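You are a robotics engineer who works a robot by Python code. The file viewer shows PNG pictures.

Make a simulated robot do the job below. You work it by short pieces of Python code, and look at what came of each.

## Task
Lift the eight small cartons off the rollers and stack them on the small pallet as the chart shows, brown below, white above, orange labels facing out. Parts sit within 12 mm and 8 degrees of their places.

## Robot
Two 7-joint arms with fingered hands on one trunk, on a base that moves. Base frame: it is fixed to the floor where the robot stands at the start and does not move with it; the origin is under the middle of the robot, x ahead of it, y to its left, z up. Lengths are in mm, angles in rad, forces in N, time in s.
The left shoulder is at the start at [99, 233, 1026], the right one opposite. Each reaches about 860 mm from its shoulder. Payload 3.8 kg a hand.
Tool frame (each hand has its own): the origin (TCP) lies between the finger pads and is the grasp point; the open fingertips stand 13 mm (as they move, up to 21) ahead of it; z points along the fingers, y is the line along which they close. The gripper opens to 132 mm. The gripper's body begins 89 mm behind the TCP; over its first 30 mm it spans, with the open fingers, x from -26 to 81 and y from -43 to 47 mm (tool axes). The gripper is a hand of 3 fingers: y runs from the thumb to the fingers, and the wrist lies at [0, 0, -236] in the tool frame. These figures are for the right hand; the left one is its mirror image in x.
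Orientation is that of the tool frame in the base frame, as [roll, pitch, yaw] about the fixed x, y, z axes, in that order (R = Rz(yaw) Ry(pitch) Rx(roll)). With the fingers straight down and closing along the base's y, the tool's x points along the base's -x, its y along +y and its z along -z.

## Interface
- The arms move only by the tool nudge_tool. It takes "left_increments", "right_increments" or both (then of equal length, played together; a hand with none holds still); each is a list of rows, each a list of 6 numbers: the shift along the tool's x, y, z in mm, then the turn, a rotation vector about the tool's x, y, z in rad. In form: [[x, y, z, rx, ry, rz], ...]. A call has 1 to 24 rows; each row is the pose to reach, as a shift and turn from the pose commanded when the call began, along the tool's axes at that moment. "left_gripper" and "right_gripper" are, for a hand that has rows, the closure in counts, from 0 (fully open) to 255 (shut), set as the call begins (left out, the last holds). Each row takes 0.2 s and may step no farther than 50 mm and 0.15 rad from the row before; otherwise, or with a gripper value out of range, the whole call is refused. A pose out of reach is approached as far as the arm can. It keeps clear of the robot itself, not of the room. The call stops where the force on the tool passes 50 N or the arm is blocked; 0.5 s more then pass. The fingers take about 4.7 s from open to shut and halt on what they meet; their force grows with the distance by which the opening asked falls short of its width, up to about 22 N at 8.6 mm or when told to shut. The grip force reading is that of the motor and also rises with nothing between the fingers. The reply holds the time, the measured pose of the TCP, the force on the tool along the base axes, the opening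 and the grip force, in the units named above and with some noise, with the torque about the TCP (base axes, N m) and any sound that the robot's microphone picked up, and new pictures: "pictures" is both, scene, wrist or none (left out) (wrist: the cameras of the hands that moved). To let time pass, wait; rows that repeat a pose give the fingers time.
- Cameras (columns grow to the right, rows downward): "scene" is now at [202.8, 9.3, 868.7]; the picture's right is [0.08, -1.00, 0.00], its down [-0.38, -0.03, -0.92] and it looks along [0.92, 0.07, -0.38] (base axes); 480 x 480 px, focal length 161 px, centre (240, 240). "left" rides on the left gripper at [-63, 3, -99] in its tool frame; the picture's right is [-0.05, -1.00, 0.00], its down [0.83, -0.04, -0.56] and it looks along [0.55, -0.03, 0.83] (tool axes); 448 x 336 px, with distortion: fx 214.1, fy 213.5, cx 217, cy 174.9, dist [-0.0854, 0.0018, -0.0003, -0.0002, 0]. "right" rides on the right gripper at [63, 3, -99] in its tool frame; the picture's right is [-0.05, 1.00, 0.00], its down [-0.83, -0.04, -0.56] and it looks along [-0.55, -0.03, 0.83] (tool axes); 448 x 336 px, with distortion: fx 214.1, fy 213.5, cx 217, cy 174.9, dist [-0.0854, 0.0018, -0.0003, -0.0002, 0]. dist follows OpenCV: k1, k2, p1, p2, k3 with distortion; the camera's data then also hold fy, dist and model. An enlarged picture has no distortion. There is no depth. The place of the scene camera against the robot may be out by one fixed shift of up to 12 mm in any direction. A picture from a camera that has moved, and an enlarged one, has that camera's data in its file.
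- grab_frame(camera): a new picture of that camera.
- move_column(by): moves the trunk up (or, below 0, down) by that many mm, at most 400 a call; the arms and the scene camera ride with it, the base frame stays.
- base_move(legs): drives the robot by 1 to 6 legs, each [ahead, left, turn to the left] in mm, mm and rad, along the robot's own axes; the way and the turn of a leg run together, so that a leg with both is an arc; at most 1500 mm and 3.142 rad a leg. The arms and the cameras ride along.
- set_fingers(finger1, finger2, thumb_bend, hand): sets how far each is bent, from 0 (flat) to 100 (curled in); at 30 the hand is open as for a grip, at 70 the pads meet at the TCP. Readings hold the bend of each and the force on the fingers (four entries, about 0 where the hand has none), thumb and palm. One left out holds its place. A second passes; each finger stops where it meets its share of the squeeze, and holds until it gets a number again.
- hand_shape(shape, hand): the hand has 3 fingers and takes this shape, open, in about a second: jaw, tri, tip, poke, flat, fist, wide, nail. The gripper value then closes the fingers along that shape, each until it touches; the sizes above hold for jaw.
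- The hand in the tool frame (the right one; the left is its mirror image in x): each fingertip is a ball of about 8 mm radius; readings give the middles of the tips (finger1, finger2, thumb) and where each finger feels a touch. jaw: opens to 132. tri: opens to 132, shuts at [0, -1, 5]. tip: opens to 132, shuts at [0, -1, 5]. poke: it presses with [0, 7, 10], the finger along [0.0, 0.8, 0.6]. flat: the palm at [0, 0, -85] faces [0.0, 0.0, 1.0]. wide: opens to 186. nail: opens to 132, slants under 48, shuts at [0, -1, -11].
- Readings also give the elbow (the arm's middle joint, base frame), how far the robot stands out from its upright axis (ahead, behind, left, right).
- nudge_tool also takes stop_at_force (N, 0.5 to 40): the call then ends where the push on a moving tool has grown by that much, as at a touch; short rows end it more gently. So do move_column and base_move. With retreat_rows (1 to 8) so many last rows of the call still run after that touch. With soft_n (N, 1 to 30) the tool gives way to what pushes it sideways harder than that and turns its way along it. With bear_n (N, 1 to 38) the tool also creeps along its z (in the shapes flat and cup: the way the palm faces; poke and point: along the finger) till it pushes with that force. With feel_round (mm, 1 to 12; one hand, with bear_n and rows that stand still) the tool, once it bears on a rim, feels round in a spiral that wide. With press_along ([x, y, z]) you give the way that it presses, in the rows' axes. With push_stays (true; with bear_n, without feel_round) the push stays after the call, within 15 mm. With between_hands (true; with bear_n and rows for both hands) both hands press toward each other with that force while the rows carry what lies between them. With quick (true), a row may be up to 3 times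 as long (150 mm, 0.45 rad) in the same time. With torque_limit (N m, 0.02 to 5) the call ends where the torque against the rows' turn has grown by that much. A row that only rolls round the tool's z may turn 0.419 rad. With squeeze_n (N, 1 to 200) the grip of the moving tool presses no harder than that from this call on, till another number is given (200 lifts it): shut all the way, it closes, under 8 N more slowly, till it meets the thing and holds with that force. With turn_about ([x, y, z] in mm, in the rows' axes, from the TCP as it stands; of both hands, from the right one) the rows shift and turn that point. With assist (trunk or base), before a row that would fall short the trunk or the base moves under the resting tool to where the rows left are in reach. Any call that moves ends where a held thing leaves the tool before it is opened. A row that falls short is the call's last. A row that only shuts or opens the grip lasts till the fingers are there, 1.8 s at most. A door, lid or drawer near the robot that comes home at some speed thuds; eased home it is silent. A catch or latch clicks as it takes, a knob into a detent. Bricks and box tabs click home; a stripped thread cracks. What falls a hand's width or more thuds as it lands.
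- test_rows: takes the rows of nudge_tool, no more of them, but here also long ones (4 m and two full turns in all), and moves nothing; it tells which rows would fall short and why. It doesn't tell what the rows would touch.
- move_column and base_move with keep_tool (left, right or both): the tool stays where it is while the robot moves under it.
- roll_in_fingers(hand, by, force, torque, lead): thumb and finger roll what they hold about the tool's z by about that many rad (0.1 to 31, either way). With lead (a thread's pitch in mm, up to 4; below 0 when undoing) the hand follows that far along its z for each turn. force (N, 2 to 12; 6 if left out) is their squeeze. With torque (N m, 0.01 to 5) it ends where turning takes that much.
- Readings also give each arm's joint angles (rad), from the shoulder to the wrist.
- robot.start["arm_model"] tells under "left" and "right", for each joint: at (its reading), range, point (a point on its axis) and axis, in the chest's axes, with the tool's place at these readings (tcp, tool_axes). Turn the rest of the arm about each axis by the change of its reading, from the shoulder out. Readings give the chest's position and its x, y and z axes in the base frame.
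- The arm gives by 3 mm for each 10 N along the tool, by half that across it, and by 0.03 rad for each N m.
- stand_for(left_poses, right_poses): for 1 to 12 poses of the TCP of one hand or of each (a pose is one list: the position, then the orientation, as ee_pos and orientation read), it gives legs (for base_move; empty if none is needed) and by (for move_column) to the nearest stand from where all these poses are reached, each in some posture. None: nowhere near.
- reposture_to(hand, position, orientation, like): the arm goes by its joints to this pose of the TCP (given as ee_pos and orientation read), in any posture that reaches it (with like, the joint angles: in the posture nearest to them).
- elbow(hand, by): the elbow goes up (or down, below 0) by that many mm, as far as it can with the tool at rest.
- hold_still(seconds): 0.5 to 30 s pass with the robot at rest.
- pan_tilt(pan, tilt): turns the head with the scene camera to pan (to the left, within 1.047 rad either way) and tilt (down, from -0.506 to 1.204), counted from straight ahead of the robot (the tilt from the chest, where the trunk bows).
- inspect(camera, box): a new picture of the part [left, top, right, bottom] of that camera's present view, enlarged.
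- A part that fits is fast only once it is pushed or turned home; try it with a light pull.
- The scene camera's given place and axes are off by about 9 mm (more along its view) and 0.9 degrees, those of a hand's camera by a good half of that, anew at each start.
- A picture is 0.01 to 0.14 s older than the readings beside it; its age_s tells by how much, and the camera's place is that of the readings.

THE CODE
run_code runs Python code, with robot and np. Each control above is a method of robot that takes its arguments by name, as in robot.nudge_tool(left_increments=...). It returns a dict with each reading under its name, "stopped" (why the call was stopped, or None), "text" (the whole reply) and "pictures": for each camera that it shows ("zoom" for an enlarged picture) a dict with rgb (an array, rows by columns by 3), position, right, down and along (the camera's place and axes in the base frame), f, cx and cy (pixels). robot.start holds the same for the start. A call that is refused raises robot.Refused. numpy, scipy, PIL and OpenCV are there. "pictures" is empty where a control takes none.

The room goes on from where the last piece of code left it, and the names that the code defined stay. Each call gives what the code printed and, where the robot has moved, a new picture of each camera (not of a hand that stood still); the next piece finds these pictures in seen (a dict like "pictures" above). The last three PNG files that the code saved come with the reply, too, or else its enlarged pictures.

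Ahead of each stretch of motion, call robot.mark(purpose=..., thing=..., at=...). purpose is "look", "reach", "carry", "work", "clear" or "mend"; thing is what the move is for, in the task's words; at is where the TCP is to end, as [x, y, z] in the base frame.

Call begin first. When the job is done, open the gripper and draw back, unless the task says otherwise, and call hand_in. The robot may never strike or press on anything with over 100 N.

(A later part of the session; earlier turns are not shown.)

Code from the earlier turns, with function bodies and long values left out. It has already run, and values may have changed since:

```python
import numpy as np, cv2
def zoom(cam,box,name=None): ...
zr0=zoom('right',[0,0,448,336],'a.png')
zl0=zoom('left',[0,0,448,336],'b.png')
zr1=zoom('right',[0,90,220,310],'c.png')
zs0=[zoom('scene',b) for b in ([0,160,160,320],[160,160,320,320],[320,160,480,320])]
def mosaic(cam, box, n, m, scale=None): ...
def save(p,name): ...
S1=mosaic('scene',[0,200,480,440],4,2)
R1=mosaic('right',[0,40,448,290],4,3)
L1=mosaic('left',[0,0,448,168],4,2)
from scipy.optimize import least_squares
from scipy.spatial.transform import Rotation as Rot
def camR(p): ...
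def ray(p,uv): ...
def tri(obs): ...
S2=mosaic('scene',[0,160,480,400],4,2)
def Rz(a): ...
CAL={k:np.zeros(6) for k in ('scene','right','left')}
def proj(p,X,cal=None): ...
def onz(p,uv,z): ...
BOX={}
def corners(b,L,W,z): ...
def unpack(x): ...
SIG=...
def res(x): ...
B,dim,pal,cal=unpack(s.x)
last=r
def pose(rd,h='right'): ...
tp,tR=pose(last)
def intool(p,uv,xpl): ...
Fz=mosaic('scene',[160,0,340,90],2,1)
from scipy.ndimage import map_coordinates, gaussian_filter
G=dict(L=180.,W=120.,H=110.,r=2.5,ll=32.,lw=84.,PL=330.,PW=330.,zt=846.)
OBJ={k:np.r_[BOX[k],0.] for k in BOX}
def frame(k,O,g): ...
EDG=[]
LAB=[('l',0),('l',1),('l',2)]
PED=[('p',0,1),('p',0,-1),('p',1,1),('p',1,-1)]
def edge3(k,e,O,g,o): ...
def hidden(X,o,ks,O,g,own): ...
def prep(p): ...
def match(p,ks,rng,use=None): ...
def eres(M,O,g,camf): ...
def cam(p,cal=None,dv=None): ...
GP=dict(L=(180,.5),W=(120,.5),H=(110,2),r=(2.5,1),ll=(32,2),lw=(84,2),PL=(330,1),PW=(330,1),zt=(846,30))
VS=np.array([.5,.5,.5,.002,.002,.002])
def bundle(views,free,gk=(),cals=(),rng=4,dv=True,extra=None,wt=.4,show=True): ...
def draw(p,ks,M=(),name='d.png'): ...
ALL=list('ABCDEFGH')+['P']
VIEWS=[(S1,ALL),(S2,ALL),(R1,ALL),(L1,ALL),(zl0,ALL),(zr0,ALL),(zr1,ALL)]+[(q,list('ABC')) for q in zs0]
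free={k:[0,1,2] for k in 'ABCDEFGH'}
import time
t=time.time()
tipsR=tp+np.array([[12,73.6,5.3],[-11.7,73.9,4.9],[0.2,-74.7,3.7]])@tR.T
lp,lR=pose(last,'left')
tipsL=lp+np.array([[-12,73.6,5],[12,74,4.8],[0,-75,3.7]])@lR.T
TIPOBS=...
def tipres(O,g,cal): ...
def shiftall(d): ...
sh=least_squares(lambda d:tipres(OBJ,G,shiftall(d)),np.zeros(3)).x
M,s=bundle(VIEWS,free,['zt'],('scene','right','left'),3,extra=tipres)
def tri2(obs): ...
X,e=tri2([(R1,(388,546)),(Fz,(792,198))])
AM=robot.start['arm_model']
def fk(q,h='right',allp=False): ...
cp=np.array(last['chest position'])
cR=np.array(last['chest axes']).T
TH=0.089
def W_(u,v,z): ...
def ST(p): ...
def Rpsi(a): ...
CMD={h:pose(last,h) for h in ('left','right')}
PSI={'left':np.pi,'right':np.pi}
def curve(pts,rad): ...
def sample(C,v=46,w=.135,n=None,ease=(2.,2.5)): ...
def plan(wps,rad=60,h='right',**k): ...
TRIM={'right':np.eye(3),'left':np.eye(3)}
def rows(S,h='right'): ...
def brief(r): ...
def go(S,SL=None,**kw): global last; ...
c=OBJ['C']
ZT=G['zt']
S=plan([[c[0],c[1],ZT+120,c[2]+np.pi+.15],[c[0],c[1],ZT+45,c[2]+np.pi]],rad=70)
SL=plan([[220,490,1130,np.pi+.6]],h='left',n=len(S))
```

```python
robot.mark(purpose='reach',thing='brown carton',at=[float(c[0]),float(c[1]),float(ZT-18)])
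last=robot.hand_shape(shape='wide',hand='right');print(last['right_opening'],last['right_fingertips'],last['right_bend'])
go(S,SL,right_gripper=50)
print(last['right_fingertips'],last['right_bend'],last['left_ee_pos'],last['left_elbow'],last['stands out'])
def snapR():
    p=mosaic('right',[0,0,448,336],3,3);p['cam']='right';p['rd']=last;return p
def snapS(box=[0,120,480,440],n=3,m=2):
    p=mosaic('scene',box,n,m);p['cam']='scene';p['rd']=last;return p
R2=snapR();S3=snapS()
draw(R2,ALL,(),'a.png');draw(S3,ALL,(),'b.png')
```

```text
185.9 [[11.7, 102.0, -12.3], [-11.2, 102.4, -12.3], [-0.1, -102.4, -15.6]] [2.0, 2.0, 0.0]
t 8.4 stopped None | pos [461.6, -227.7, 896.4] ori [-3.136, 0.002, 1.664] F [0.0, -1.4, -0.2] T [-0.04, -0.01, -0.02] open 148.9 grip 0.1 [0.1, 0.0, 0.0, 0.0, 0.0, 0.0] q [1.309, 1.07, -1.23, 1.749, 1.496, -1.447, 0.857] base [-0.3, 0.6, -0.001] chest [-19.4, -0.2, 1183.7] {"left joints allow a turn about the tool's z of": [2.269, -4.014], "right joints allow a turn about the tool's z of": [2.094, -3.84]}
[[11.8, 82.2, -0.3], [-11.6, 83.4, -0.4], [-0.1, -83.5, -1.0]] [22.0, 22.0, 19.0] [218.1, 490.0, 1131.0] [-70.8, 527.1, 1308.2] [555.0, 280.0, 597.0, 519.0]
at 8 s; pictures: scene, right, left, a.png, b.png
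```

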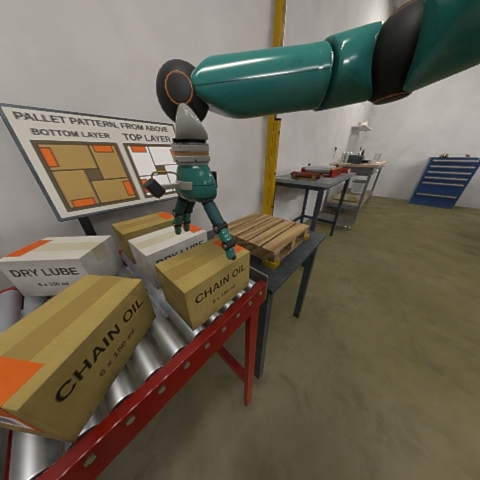

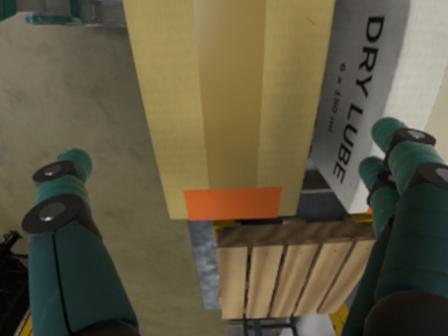

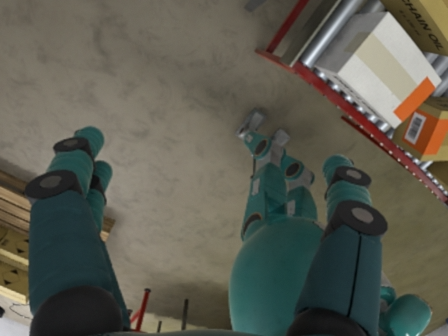

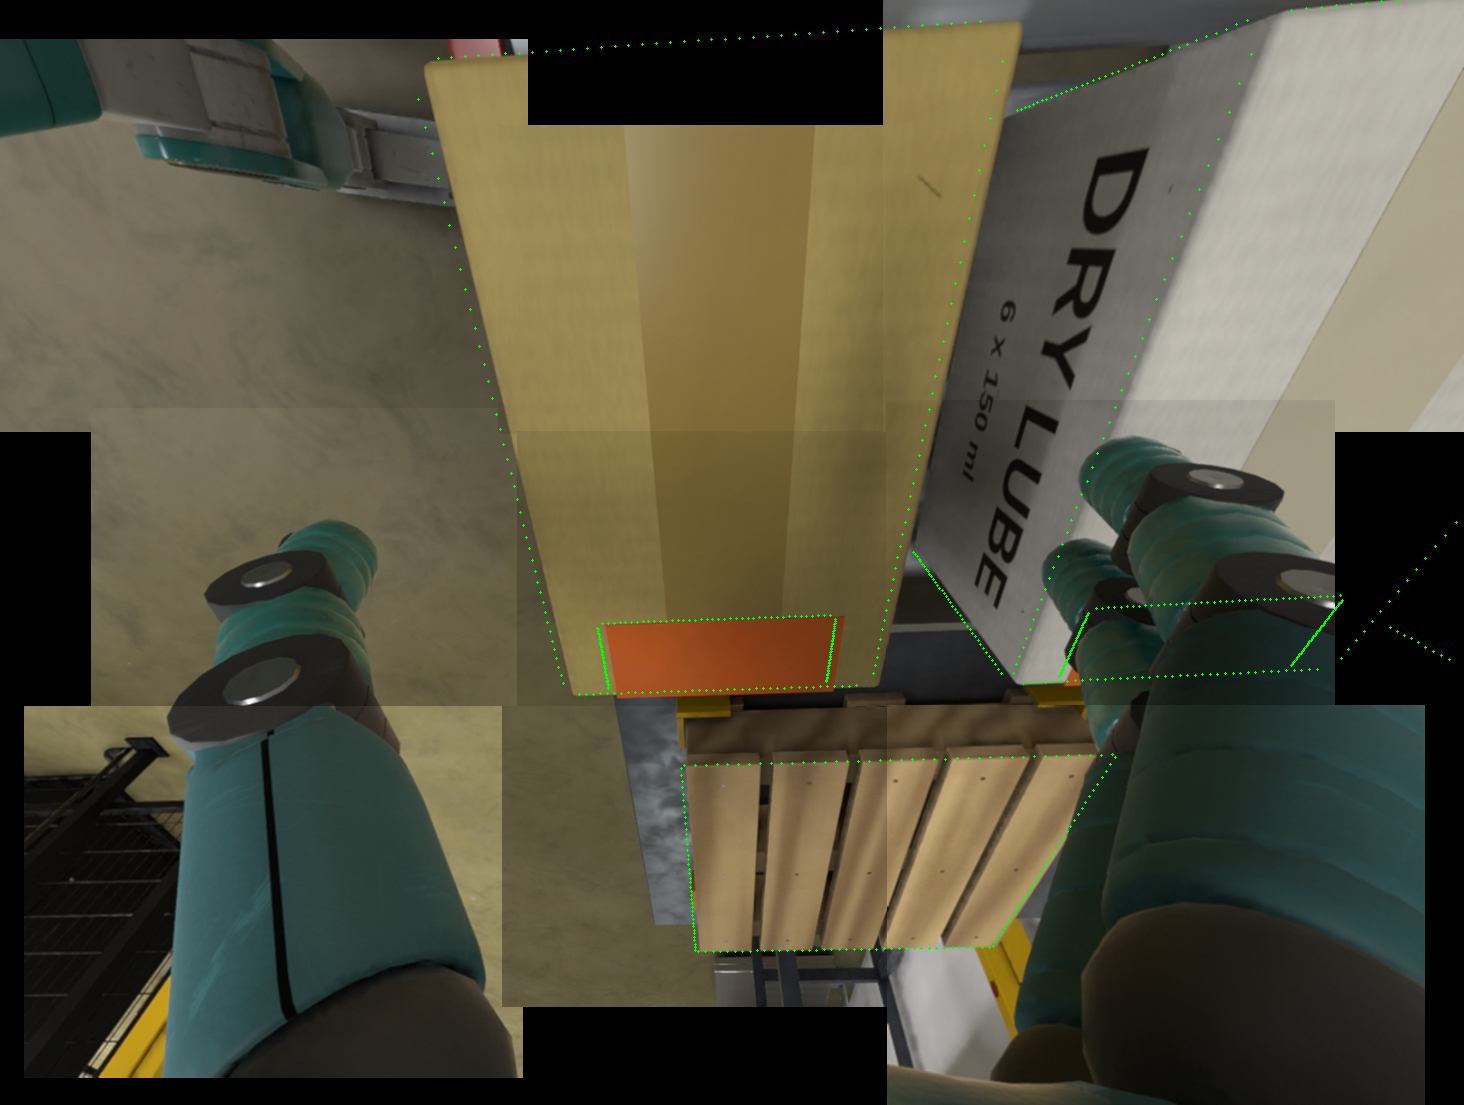

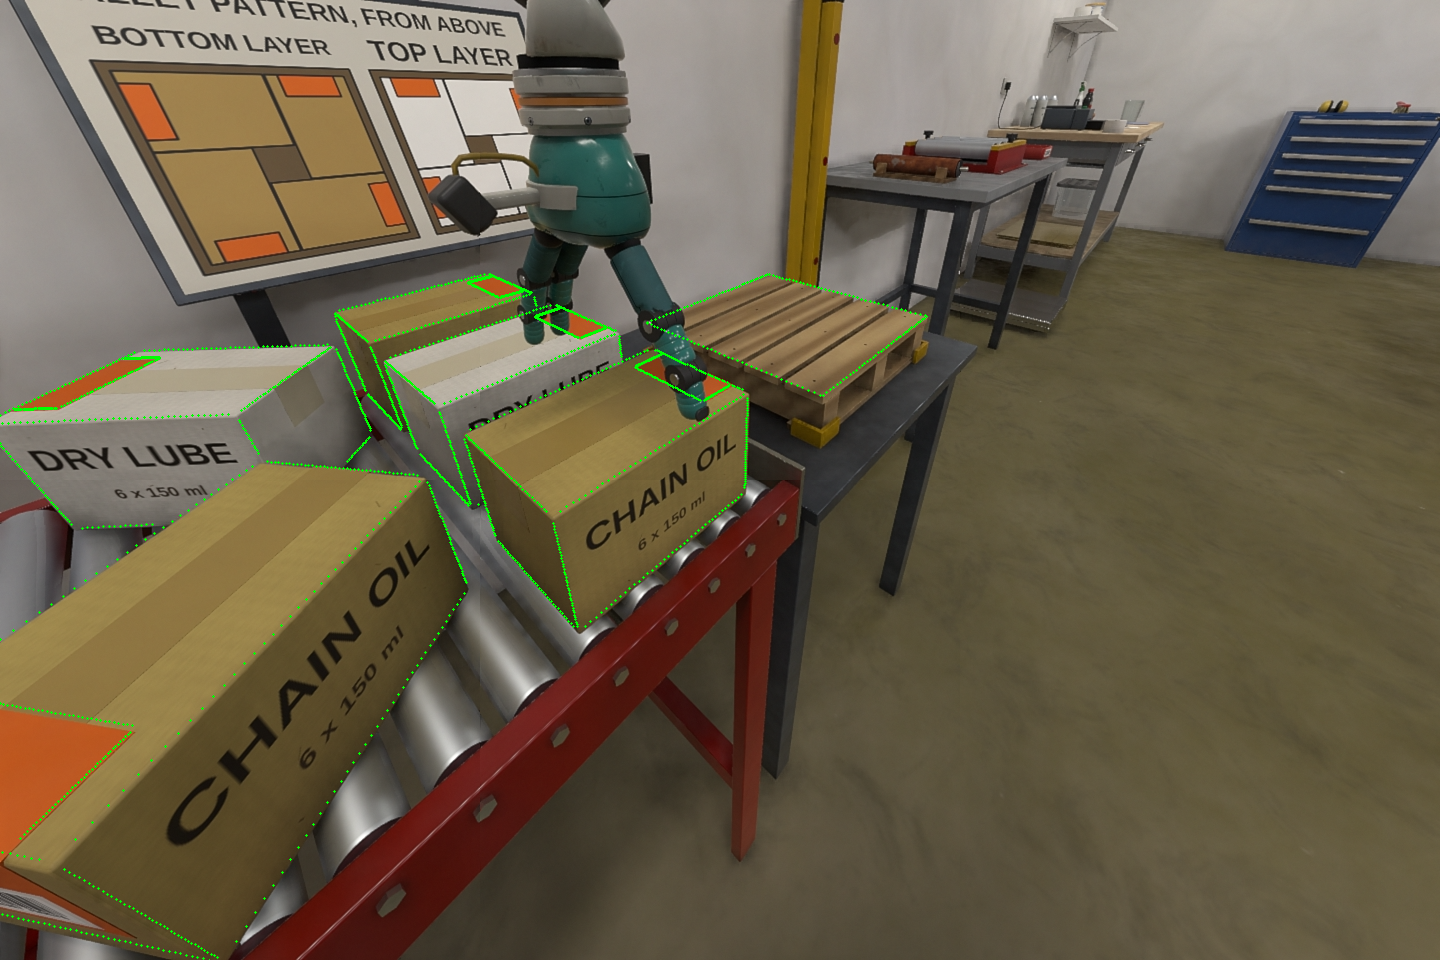

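```python
BIG=np.array([8,8,8,.02,.02,.02])
def locate(p,ks,rngs=(7,4,2.5)):
    p['vs']=BIG
    for rng in rngs: M,s=bundle([(p,ks)],{},rng=rng,show=rng==rngs[-1])
    del p['vs'];print(p['cam'],'dv',p['dv'],'world',p['R']@p['dv'][:3],p['R']@p['dv'][3:]);return M
locate(R2,ALL);locate(S3,ALL)
print(R2['position'],seen['right']['position'])
VIEWS=[(S1,ALL),(S2,ALL),(R1,ALL),(zr0,ALL),(R2,ALL),(S3,ALL)]
TIPOBS=TIPOBS[:6]
t=time.time()
M,s=bundle(VIEWS,free,['zt'],('scene','right'),2.5,extra=lambda *a:.6*tipres(*a))
print(time.time()-t,s.nfev,s.status)
print(OBJ,G,CAL,tipres(OBJ,G,CAL),sep='\n')
for p,_ in VIEWS: print(p['cam'],p['dv'])
draw(R2,ALL,M,'a.png')
Fz2=zoom('scene',[165,185,245,265]);Fz2['cam']='scene';save(cv2.resize(Fz2['rgb'],None,fx=2,fy=2,interpolation=cv2.INTER_CUBIC),'b.png')
```

```text
n 286 median 0.26 >2: 0.06
right dv [-2.608 -0.474  0.036 -0.001 -0.001  0.003] world [-2.622  0.261 -0.287] [-0.001 -0.    -0.003]
n 770 median 0.25 >2: 0.03
scene dv [-1.247 -1.059  1.405  0.001 -0.    -0.   ] world [ 2.123 -0.275  0.258] [-0.001 -0.     0.   ]
[ 457.5 -163.7  995.5] [ 457.5 -163.7  995.5]
n 4735 median 0.23 >2: 0.03
10.188669919967651 8 2
{'A': array([421.953, 255.602,  -1.493,   0.   ]), 'B': array([472.667,   4.823,   2.267,   0.   ]), 'C': array([ 463.99 , -229.062,   -1.483,    0.   ]), 'D': array([590.508, 269.961,  -1.499,   0.   ]), 'E': array([ 633.076, -214.201,   -1.459,    0.   ]), 'F': array([797.618, 326.352,   0.25 ,   0.   ]), 'G': array([761.874,  15.999,   0.886,   0.   ]), 'H': array([ 801.98 , -199.334,   -1.465,    0.   ]), 'P': array([ 642.263, -661.27 ,    0.086,   -0.802])}
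{'L': 180.0, 'W': 120.0, 'H': 110.0, 'r': 2.0, 'll': 36.0, 'lw': 84.0, 'PL': 330.0, 'PW': 330.0, 'zt': np.float64(852.6694921909585)}
{'scene': array([ 6.175, -1.967, -4.061,  0.002, -0.001,  0.003]), 'right': array([-5.327,  7.727,  3.445, -0.001, -0.002,  0.002]), 'left': array([ 0.434,  3.264, -7.617, -0.003, -0.011,  0.003])}
[-1.329  0.227 -0.822  0.83  -1.499  1.304 -0.074 -0.776 -0.049 -0.556 -0.554  1.603]
scene [ 1.212  0.388 -0.528 -0.001  0.002 -0.001]
scene [-0.562 -0.207  0.225  0.    -0.001  0.   ]
right [0.512 0.141 0.334 0.    0.001 0.001]
right [ 0.391 -0.095 -0.278  0.     0.001 -0.001]
right [-0.832  0.027 -0.053 -0.    -0.002  0.   ]
scene [-0.578 -0.207  0.29   0.001 -0.001  0.   ]
at 8 s; pictures: a.png, b.png
```

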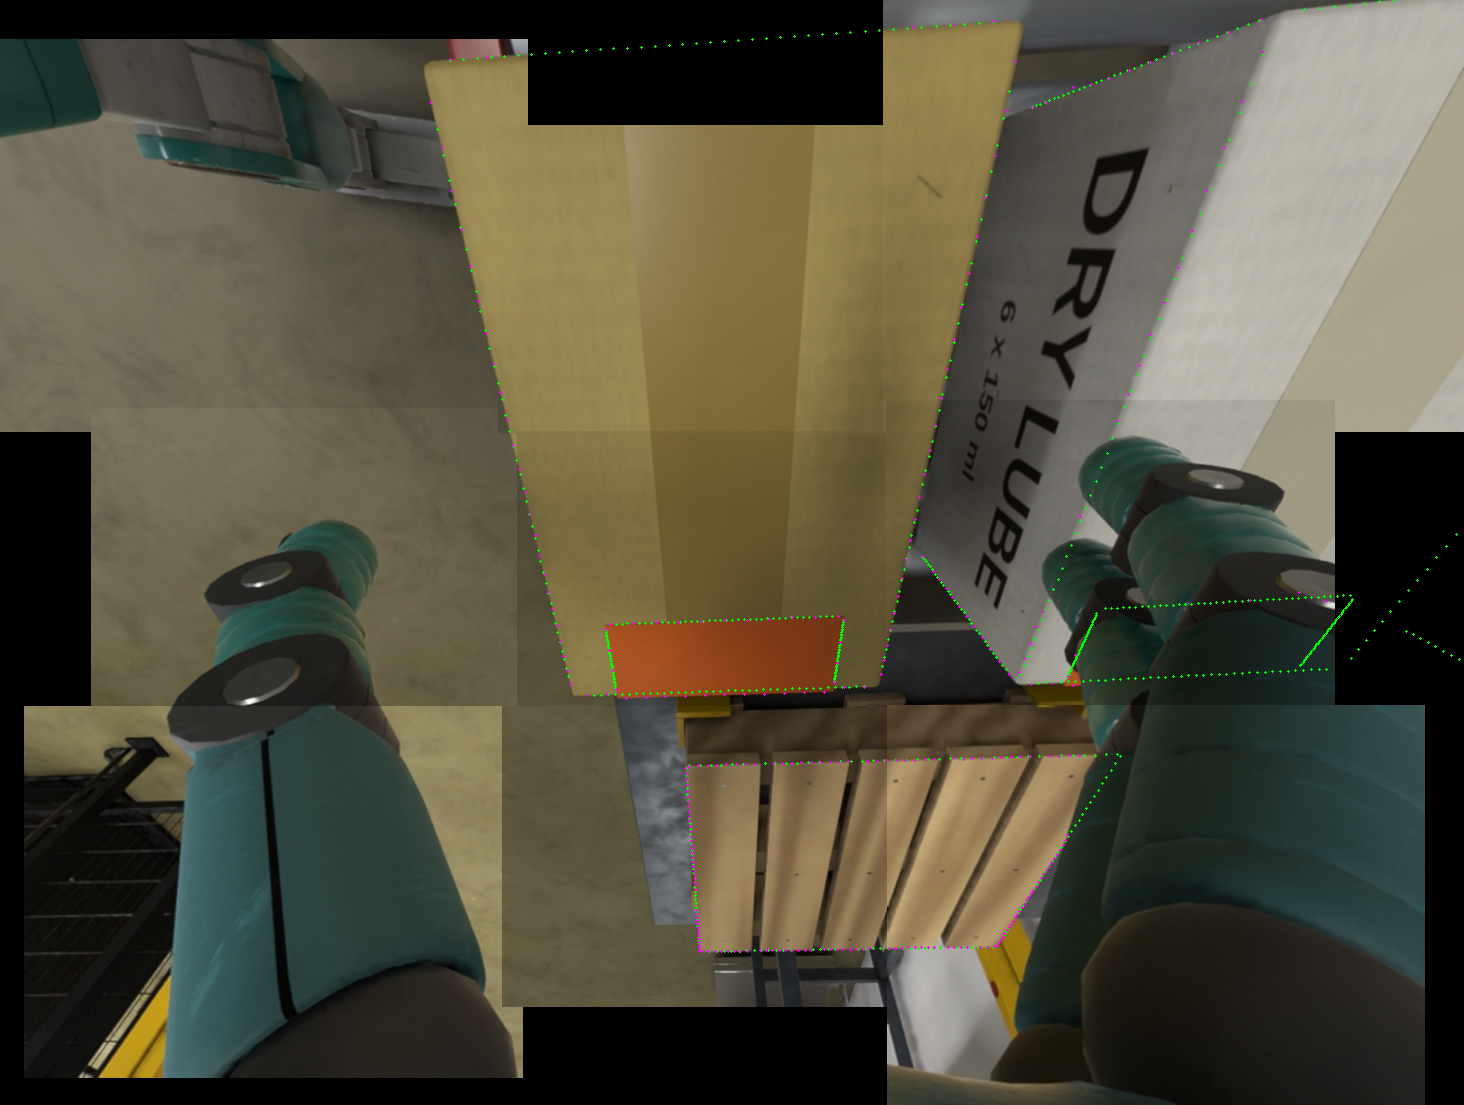

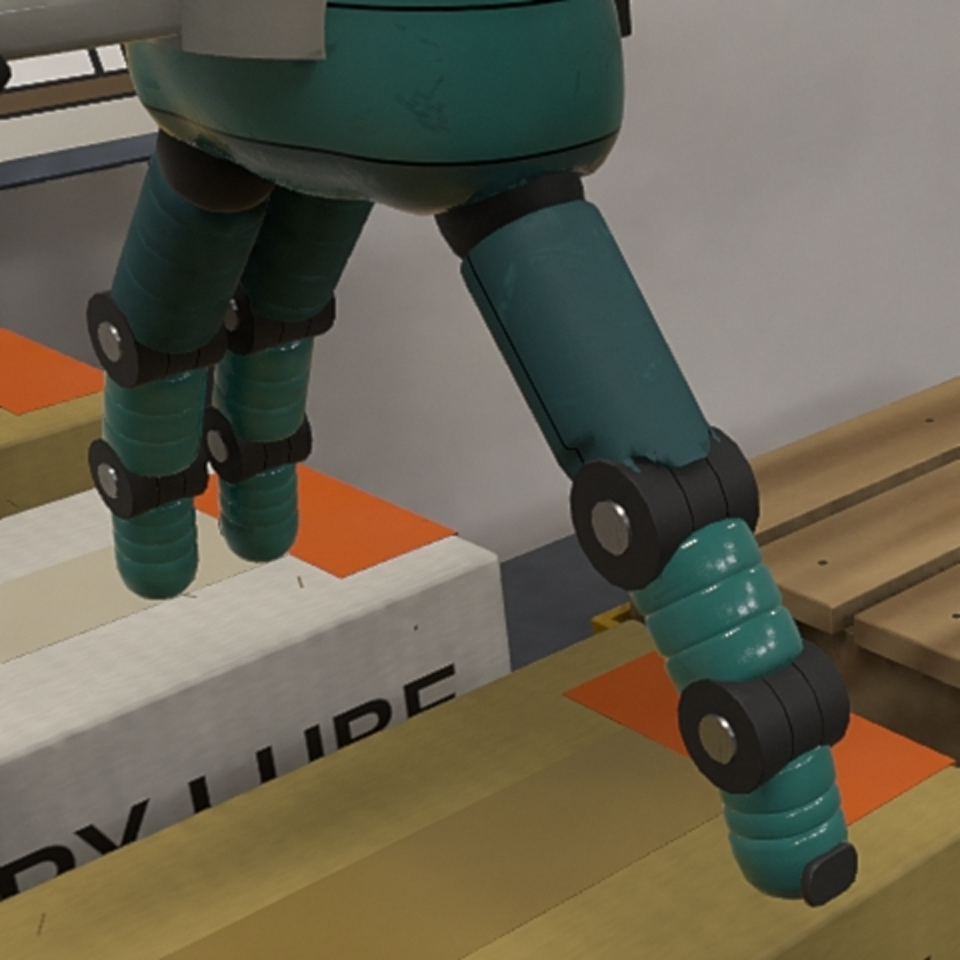

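```python
tp,tR=pose(last)
for a,b in [((717,738),(266,575)),((610,527),(262,682)),((106,484),(1216,480)),((109,340),(1320,588)),((785,843),(330,563)),((155,560),(1132,480))]:
    X,e=tri2([(Fz2,a),(R2,b)]);print(tR.T@(X-tp),e)
c=OBJ['C'];ZT=G['zt'];TH=OBJ['P'][2]
go(plan([[c[0]+1,c[1],ZT-11,c[2]+np.pi]],v=25,ease=(1,2)))
def still(n=1): return np.tile(np.r_[CMD['right'][0],PSI['right']],(n,1))
go(still(1),right_gripper=255)
print(last['text'])
z=zoom('scene',[150,200,260,310]);save(cv2.resize(z['rgb'],None,fx=2,fy=2,interpolation=cv2.INTER_CUBIC),'b.png')
```

```text
[ -44.846 -187.524   89.186] [8.691 8.691]
[ -43.584 -142.652   24.386] [10.577 10.577]
[-258.113  703.654  567.914] [2.984 2.984]
[-270.391  628.689  338.804] [4.565 4.565]
[ -73.126 -208.582  151.042] [10.453 10.453]
[-374.342  839.235  846.73 ] [2.141 2.141]
t 9.6 stopped None | pos [463.6, -229.8, 842.0] ori [-3.138, 0.001, 1.658] F [-0.7, 1.2, -0.8] T [-0.02, -0.02, 0.0] open 148.9 grip 0.1 [0.1, 0.0, 0.0, 0.0, 0.1, 0.1] q [1.229, 1.014, -1.264, 1.682, 1.414, -1.367, 0.84] base [-0.3, 0.6, -0.001] chest [-19.5, -0.2, 1183.7] {"right joints allow a turn about the tool's z of": [2.094, -3.84]}
t 12.1 stopped None | pos [463.5, -229.8, 842.5] ori [-3.134, 0.003, 1.66] F [0.5, -0.1, 1.4] T [-0.01, 0.08, 0.01] open 116.8 grip 22.3 [10.3, 10.3, 0.0, 0.0, 20.1, 0.1] q [1.229, 1.014, -1.264, 1.681, 1.415, -1.37, 0.838] base [-0.3, 0.6, -0.001] chest [-19.5, -0.2, 1183.7] {'left_mean force': [0.02, -0.02, -0.01], 'right_mean force': [0.36, 0.16, 0.16], 'right_touch': [[10.9, 61.6, 3.3], [-12.1, 60.3, 2.7], [-0.6, -58.5, 2.4]], "right joints allow a turn about the tool's z of": [2.094, -3.84]}
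time: 12.1
left_ee_pos: [218.2, 489.9, 1131.1]
left_orientation: [3.138, -0.004, -2.541]
left_force: [-0.2, 0.5, -0.2]
left_mean force: [0.02, -0.02, -0.01]
left_torque: [-0.01, 0.01, -0.01]
left_opening: 132.1
left_finger_force: 0.0
left_shape: jaw
left_bend: [30.0, 30.0, 30.0]
left_finger forces: [0.1, 0.1, 0.1, 0.1, 0.1, 0.1]
left_fingertips: [[-12.4, 73.3, 4.9], [12.0, 74.3, 4.6], [-0.3, -74.9, 3.3]]
left_joint angles: [1.6, 2.293, -1.23, 2.098, -1.108, 1.731, -0.754]
left_elbow: [-71.8, 527.3, 1305.0]
right_ee_pos: [463.5, -229.8, 842.5]
right_orientation: [-3.134, 0.003, 1.66]
right_force: [0.5, -0.1, 1.4]
right_mean force: [0.36, 0.16, 0.16]
right_torque: [-0.01, 0.08, 0.01]
right_opening: 116.8
right_finger_force: 22.3
right_shape: wide
right_bend: [35.0, 35.0, 36.0]
right_finger forces: [10.3, 10.3, 0.0, 0.0, 20.1, 0.1]
right_fingertips: [[11.5, 65.8, 5.4], [-12.0, 66.1, 5.3], [-0.7, -64.7, 4.4]]
right_touch: [[10.9, 61.6, 3.3], [-12.1, 60.3, 2.7], [-0.6, -58.5, 2.4]]
right_joint angles: [1.229, 1.014, -1.264, 1.681, 1.415, -1.37, 0.838]
right_elbow: [267.2, -442.6, 1140.8]
right joints allow a turn about the tool's z of: [2.094, -3.84]
trunk travel left (down, up): [-481.0, 0.0]
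robot x, y, heading: [-0.3, 0.6, -0.001]
stands out: [544.0, 280.0, 597.0, 513.0]
chest position: [-19.5, -0.2, 1183.7]
chest axes: [[0.9931, 0.0, -0.117], [0.0, 1.0, 0.0], [0.117, 0.0, 0.9931]]
head pan, tilt: [-0.75, 0.499]
at 12 s; pictures: scene, right, b.png
```

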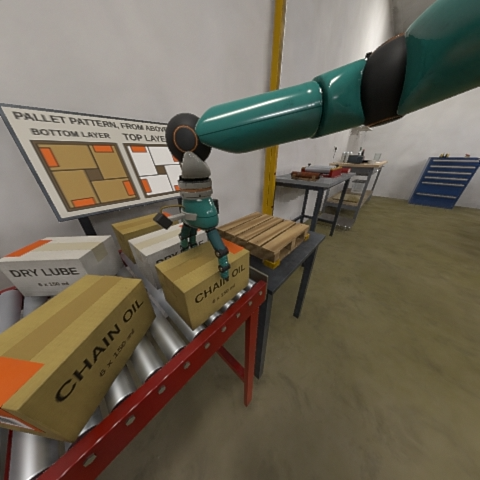

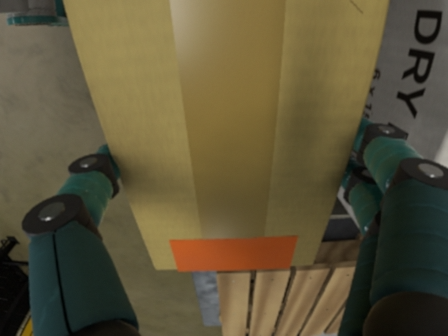

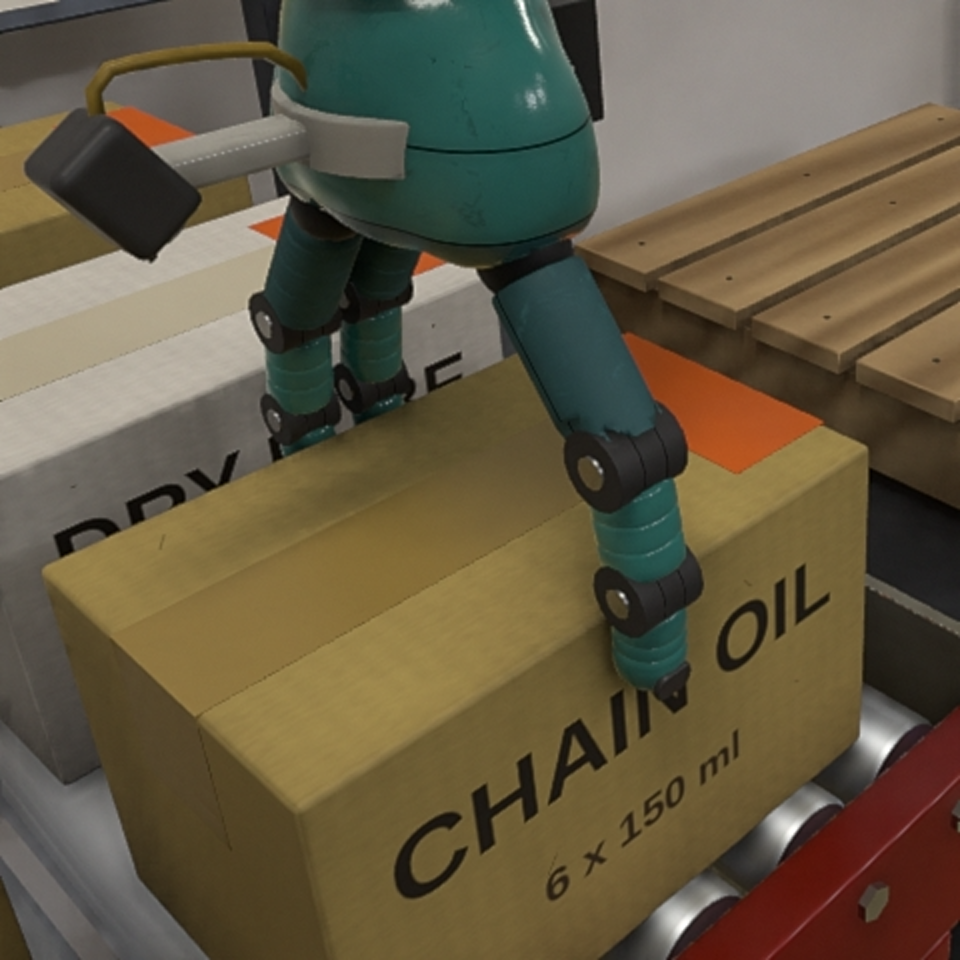

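```python
def place_xy(du,dv): return (OBJ['P'][:2]+Rz(OBJ['P'][2])[:2,:2]@[du,dv])
def mark(purpose,thing,at): robot.mark(purpose=purpose,thing=thing,at=[round(float(v),1) for v in at[:3]])
mark('carry','brown carton',np.r_[place_xy(64,-94),ZT-11])
p=CMD['right'][0]
go(plan([[p[0],p[1],p[2]+60,PSI['right']]],v=25,ease=(2,1)))
def held(p,k,guess,rngs=(7,4,2.5)):
    # pose of the held carton in the tool frame; guess=(x,y,ztop,flip)
    tp,tR=pose(p['rd']);X=tp+tR@np.array(guess[:3],float)
    OBJ[k]=np.r_[X[0],X[1],np.arctan2(tR[1,0],tR[0,0])+guess[3],X[2]-G['zt'],0,0]
    for rng in rngs: M,s=bundle([(p,[k])],{k:[0,1,2,3,4,5]},rng=rng,dv=False,show=rng==rngs[-1])
    c,R=frame(k,OBJ,G)
    print('held',k,'top centre in tool',tR.T@(c-tp),'obj',OBJ[k],'yaw off',OBJ[k][2]-np.arctan2(tR[1,0],tR[0,0])-guess[3])
    return M
def snapR():
    p=mosaic('right',[0,0,448,336],3,3);p['cam']='right';p['rd']=last;return p
R3=snapR();M=held(R3,'C',(0,1,-10,np.pi));draw(R3,['C'],M,'a.png')
def basepose(rd=None): return np.array((rd or last)['robot x, y, heading'],float)
def stand(u,v,a=0): return np.r_[W_(u,v,0)[:2],TH+a]
def as_from(S,b):
    # poses S as they would be from base pose b, expressed for the present base
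    b0=basepose();S=np.array(S,float).copy();R=Rz(b0[2]-b[2])[:2,:2]
    S[:,:2]=(S[:,:2]-b[:2])@R.T+b0[:2];S[:,3]+=b0[2]-b[2];return S
def test(S,b=None):
    if b is not None: S=as_from(S,b)
    t=robot.test_rows(right_increments=rows(np.array(S,float)))['text']
    return '\n'.join(l for l in t.split('\n') if 'fingertips' not in l)
for st_ in [(205,-185),(135,-265),(135,-240),(160,-220)]:
    print(st_,test([np.r_[place_xy(64,-94),900,TH+np.pi],np.r_[place_xy(64,-94),838,TH+np.pi],np.r_[place_xy(64,-94),900,TH+np.pi],np.r_[OBJ['B'][:2],900,OBJ['B'][2]],np.r_[OBJ['B'][:2],840,OBJ['B'][2]],np.r_[OBJ['B'][:2],980,OBJ['B'][2]],np.r_[place_xy(94,64),980,TH+np.pi/2],np.r_[place_xy(94,64),838,TH+np.pi/2]],stand(*st_)))
```

```text
t 13.4 stopped None | pos [463.2, -231.1, 902.4] ori [-3.138, 0.001, 1.657] F [-0.1, 0.6, -11.1] T [-0.03, 0.02, -0.01] open 116.3 grip 21.4 [10.2, 10.4, 0.0, 0.0, 20.7, 0.0] q [1.302, 1.073, -1.203, 1.74, 1.497, -1.47, 0.85] base [-0.3, 0.6, -0.001] chest [-18.2, -0.3, 1185.0] {'right_touch': [[10.8, 60.9, 2.5], [-12.3, 60.7, 3.7], [-0.4, -57.6, 1.5]], "right joints allow a turn about the tool's z of": [2.094, -3.84]}
n 65 median 0.52 >2: 0.31
held C top centre in tool [  2.599   2.209 -10.932] obj [ 465.215 -228.306    4.818   60.652    0.02    -0.032] yaw off 0.019012490194893594
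(205, -185) every row is in reach
(135, -265) every row is in reach
(135, -240) every row is in reach
(160, -220) every row is in reach
at 13 s; pictures: scene, right, a.png
```

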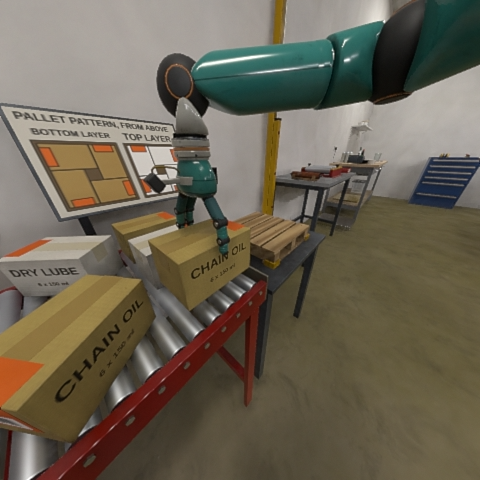

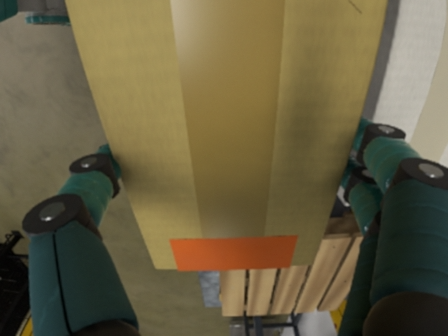

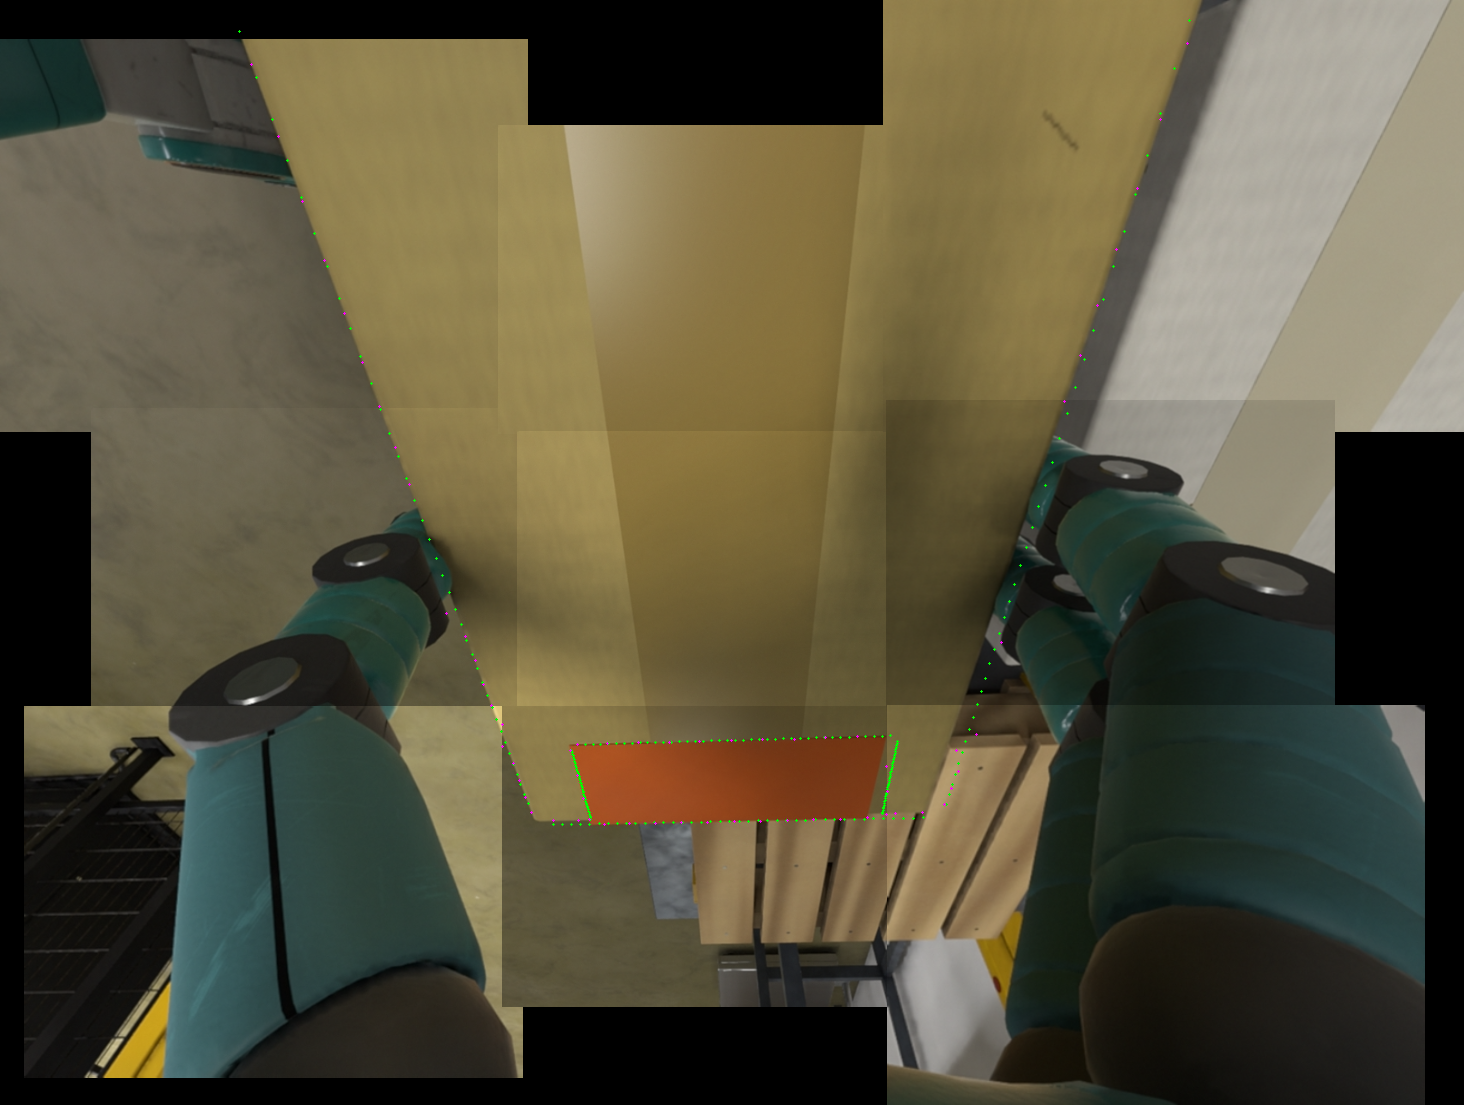

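```python
def legs_to(b):
    b0=basepose();da=b[2]-b0[2];d=Rz(-b0[2])[:2,:2]@(b[:2]-b0[:2])
    k=1 if abs(da)<1e-6 else (da/2)/np.sin(da/2)
    d=k*Rz(-da/2)[:2,:2]@d
    return [[float(d[0]),float(d[1]),float(da)]]
def drive(b,**kw):
    global last
    b0=basepose();L=legs_to(b);last=robot.base_move(legs=L,**kw);b1=basepose()
    R=Rz(b1[2]-b0[2])
    for h in CMD:
        CMD[h]=(R@(CMD[h][0]-np.r_[b0[:2],0])+np.r_[b1[:2],0],R@CMD[h][1]);PSI[h]+=b1[2]-b0[2]
    print('legs',L,'aim',b,'cmd',CMD['right'][0],PSI['right']);brief(last)
M=held(R3,'C',(0,1,-10,np.pi),rngs=(2,1.5))
b=stand(140,-240)
tgt=as_from([np.r_[place_xy(64,-94),892,TH+np.pi]],b)[0];print(tgt,ST(tgt))
S=plan([np.r_[W_(430,-400,903),PSI['right']+.25],tgt],rad=100,v=40)
print(len(S),test(S))
go(S)
if not last['stopped']: drive(b)
print(last['text'])
```

```text
n 58 median 0.39 >2: 0.09
held C top centre in tool [-0.924  1.842 -9.43 ] obj [ 465.148 -231.849    4.801   59.154    0.006   -0.005] yaw off 0.0026063406787733
[ 506.005 -568.076  892.       3.141] [ 455.155 -609.578  892.   ]
14 every row is in reach
t 16.8 stopped None | pos [505.4, -565.8, 891.4] ori [-3.137, 0.002, -3.141] F [0.3, -0.2, -11.0] T [-0.01, -0.01, 0.01] open 116.3 grip 21.8 [10.3, 10.3, 0.0, 0.0, 20.7, 0.1] q [1.168, 1.262, -1.147, 0.892, 1.649, -1.41, -1.698] base [-0.3, 0.6, -0.001] chest [-18.1, -2.0, 1183.0] {'right_touch': [[10.8, 60.8, 2.3], [-12.6, 60.9, 2.9], [0.0, -57.4, 0.4]], "right joints allow a turn about the tool's z of": [4.712, -1.222]}
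legs [[150.6617644909932, -234.34870875743894, 0.08730389957180888]] aim [ 160.166 -227.039    0.086] cmd [ 673.263 -705.387  892.   ] 3.214592653589793
t 23.1 stopped stopped in leg 1: the robot was blocked (the scanner: something stands in the base's way); the commanded pose is now the measured one | pos [669.5, -702.1, 891.8] ori [-3.138, 0.0, -3.069] F [0.2, -0.1, -11.0] T [0.02, -0.04, -0.03] open 116.3 grip 21.5 [10.2, 10.4, 0.0, 0.0, 20.8, 0.1] q [1.169, 1.26, -1.147, 0.887, 1.649, -1.412, -1.702] base [126.3, -175.7, 0.073] chest [107.5, -176.0, 1183.2] {'right_touch': [[10.9, 60.5, 2.9], [-11.3, 61.3, 2.9], [0.5, -57.9, 1.1]], 'stops so far': 1, 'stopped in leg 1': "the robot was blocked (the scanner: something stands in the base's way); the commanded pose is now the measured one"}
time: 23.1
left_ee_pos: [306.5, 331.0, 1132.0]
left_orientation: [3.137, -0.004, -2.469]
left_force: [0.4, 0.2, 0.0]
left_torque: [0.01, 0.02, -0.01]
left_opening: 132.1
left_finger_force: 0.0
left_shape: jaw
left_bend: [30.0, 30.0, 30.0]
left_finger forces: [0.0, 0.0, 0.0, 0.0, 0.1, 0.0]
left_fingertips: [[-12.4, 73.3, 4.9], [12.0, 74.3, 4.6], [-0.3, -74.9, 3.3]]
left_joint angles: [1.604, 2.297, -1.227, 2.098, -1.107, 1.733, -0.756]
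left_elbow: [14.4, 346.0, 1305.3]
right_ee_pos: [669.5, -702.1, 891.8]
right_orientation: [-3.138, 0.0, -3.069]
right_force: [0.2, -0.1, -11.0]
right_torque: [0.02, -0.04, -0.03]
right_opening: 116.3
right_finger_force: 21.5
right_shape: wide
right_bend: [35.0, 35.0, 36.0]
right_finger forces: [10.2, 10.4, 0.0, 0.0, 20.8, 0.1]
right_fingertips: [[11.5, 65.8, 5.4], [-12.0, 66.1, 5.3], [-0.7, -64.7, 4.4]]
right_touch: [[10.9, 60.5, 2.9], [-11.3, 61.3, 2.9], [0.5, -57.9, 1.1]]
right_joint angles: [1.169, 1.26, -1.147, 0.887, 1.649, -1.412, -1.702]
right_elbow: [376.9, -653.1, 1174.5]
trunk travel left (down, up): [-482.0, 0.0]
robot x, y, heading: [126.3, -175.7, 0.073]
stands out: [546.0, 280.0, 595.0, 643.0]
chest position: [107.5, -176.0, 1183.2]
chest axes: [[0.9899, 0.0731, -0.1216], [-0.0735, 0.9973, 0.0007], [0.1213, 0.0083, 0.9926]]
head pan, tilt: [-0.75, 0.499]
stops so far: 1
stopped in leg 1: the robot was blocked (the scanner: something stands in the base's way); the commanded pose is now the measured one
at 23 s; pictures: scene, right, left
```

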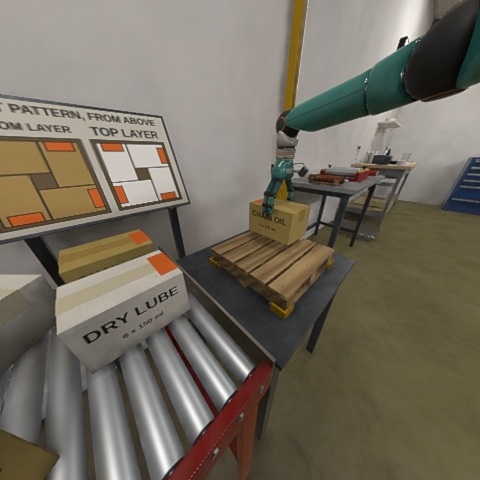

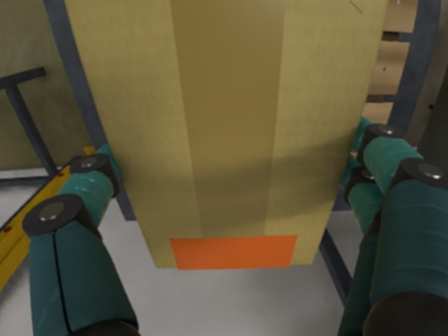

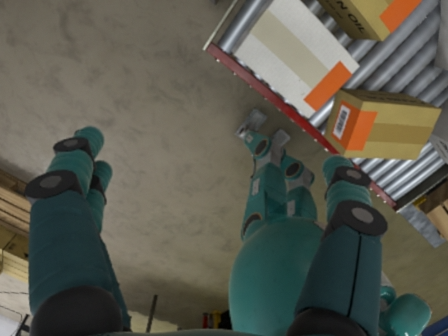

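```python
def resync():
    for h in CMD:
        CMD[h]=pose(last,h);R=CMD[h][1];ps=np.arctan2(R[1,0],R[0,0]);PSI[h]=PSI[h]+(ps-PSI[h]+np.pi)%(2*np.pi)-np.pi
resync()
print(ST(basepose()[:2]))
def P6(x,y,z,psi): return [float(x),float(y),float(z),float(np.pi),0.,float((psi+np.pi)%(2*np.pi)-np.pi)]
def ask(ps):
    r=robot.stand_for(right_poses=ps);print(r['text'].replace('\n',' | '))
    b=basepose()
    for l in (r.get('legs') or []):
        da=l[2];k=1 if abs(da)<1e-6 else np.sin(da/2)/(da/2)
        b=b+np.r_[k*Rz(b[2]+da/2)[:2,:2]@l[:2],da]
    print('   ->',ST(b[:2])[:2],b[2]-TH)
pk=lambda k,f=0:P6(*OBJ[k][:2],840,OBJ[k][2]+f)
ask([P6(*place_xy(64,-94),840,TH+np.pi)])
ask([pk('H',np.pi)]);ask([pk('G')]);ask([pk('F')]);ask([pk('F',np.pi)])
ask([P6(*place_xy(64,-94),840,TH+np.pi),pk('H',np.pi),pk('B')])
L2=mosaic('left',[150,0,448,336],3,3);L2['cam']='left';save(L2,'a.png');print(L2['f'],L2['cx'],L2['cy'])
S4=snapS([0,160,480,480]);draw(S4,list('ABDEFGHP'),(),'b.png')
```

```text
[ 110.685 -185.933    0.   ]
legs: [[-75.0, -300.0, 0.0], [0.0, 0.0, 0.262]] | by: -100.0
   -> [  31.701 -484.908] 0.24869610042819112
legs: [[150.0, 150.0, 0.0], [0.0, 0.0, 0.262]] | by: 0.0
   -> [262.667 -37.942] 0.24869610042819112
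legs: [[150.0, 150.0, 0.0], [0.0, 0.0, 0.262]] | by: 0.0
   -> [262.667 -37.942] 0.24869610042819112
legs: [[75.0, 150.0, 0.0], [0.0, 0.0, 1.571]] | by: 0.0
   -> [187.674 -36.944] 1.557696100428191
legs: [[75.0, 150.0, 0.0], [0.0, 0.0, 1.571]] | by: 0.0
   -> [187.674 -36.944] 1.557696100428191
legs: [[-75.0, -225.0, 0.0], [0.0, 0.0, 1.047]] | by: -100.0
   -> [  32.698 -409.915] 1.033696100428191
550.0 266.445740544362 623.6338797814208
at 23 s; pictures: scene, a.png, b.png
```

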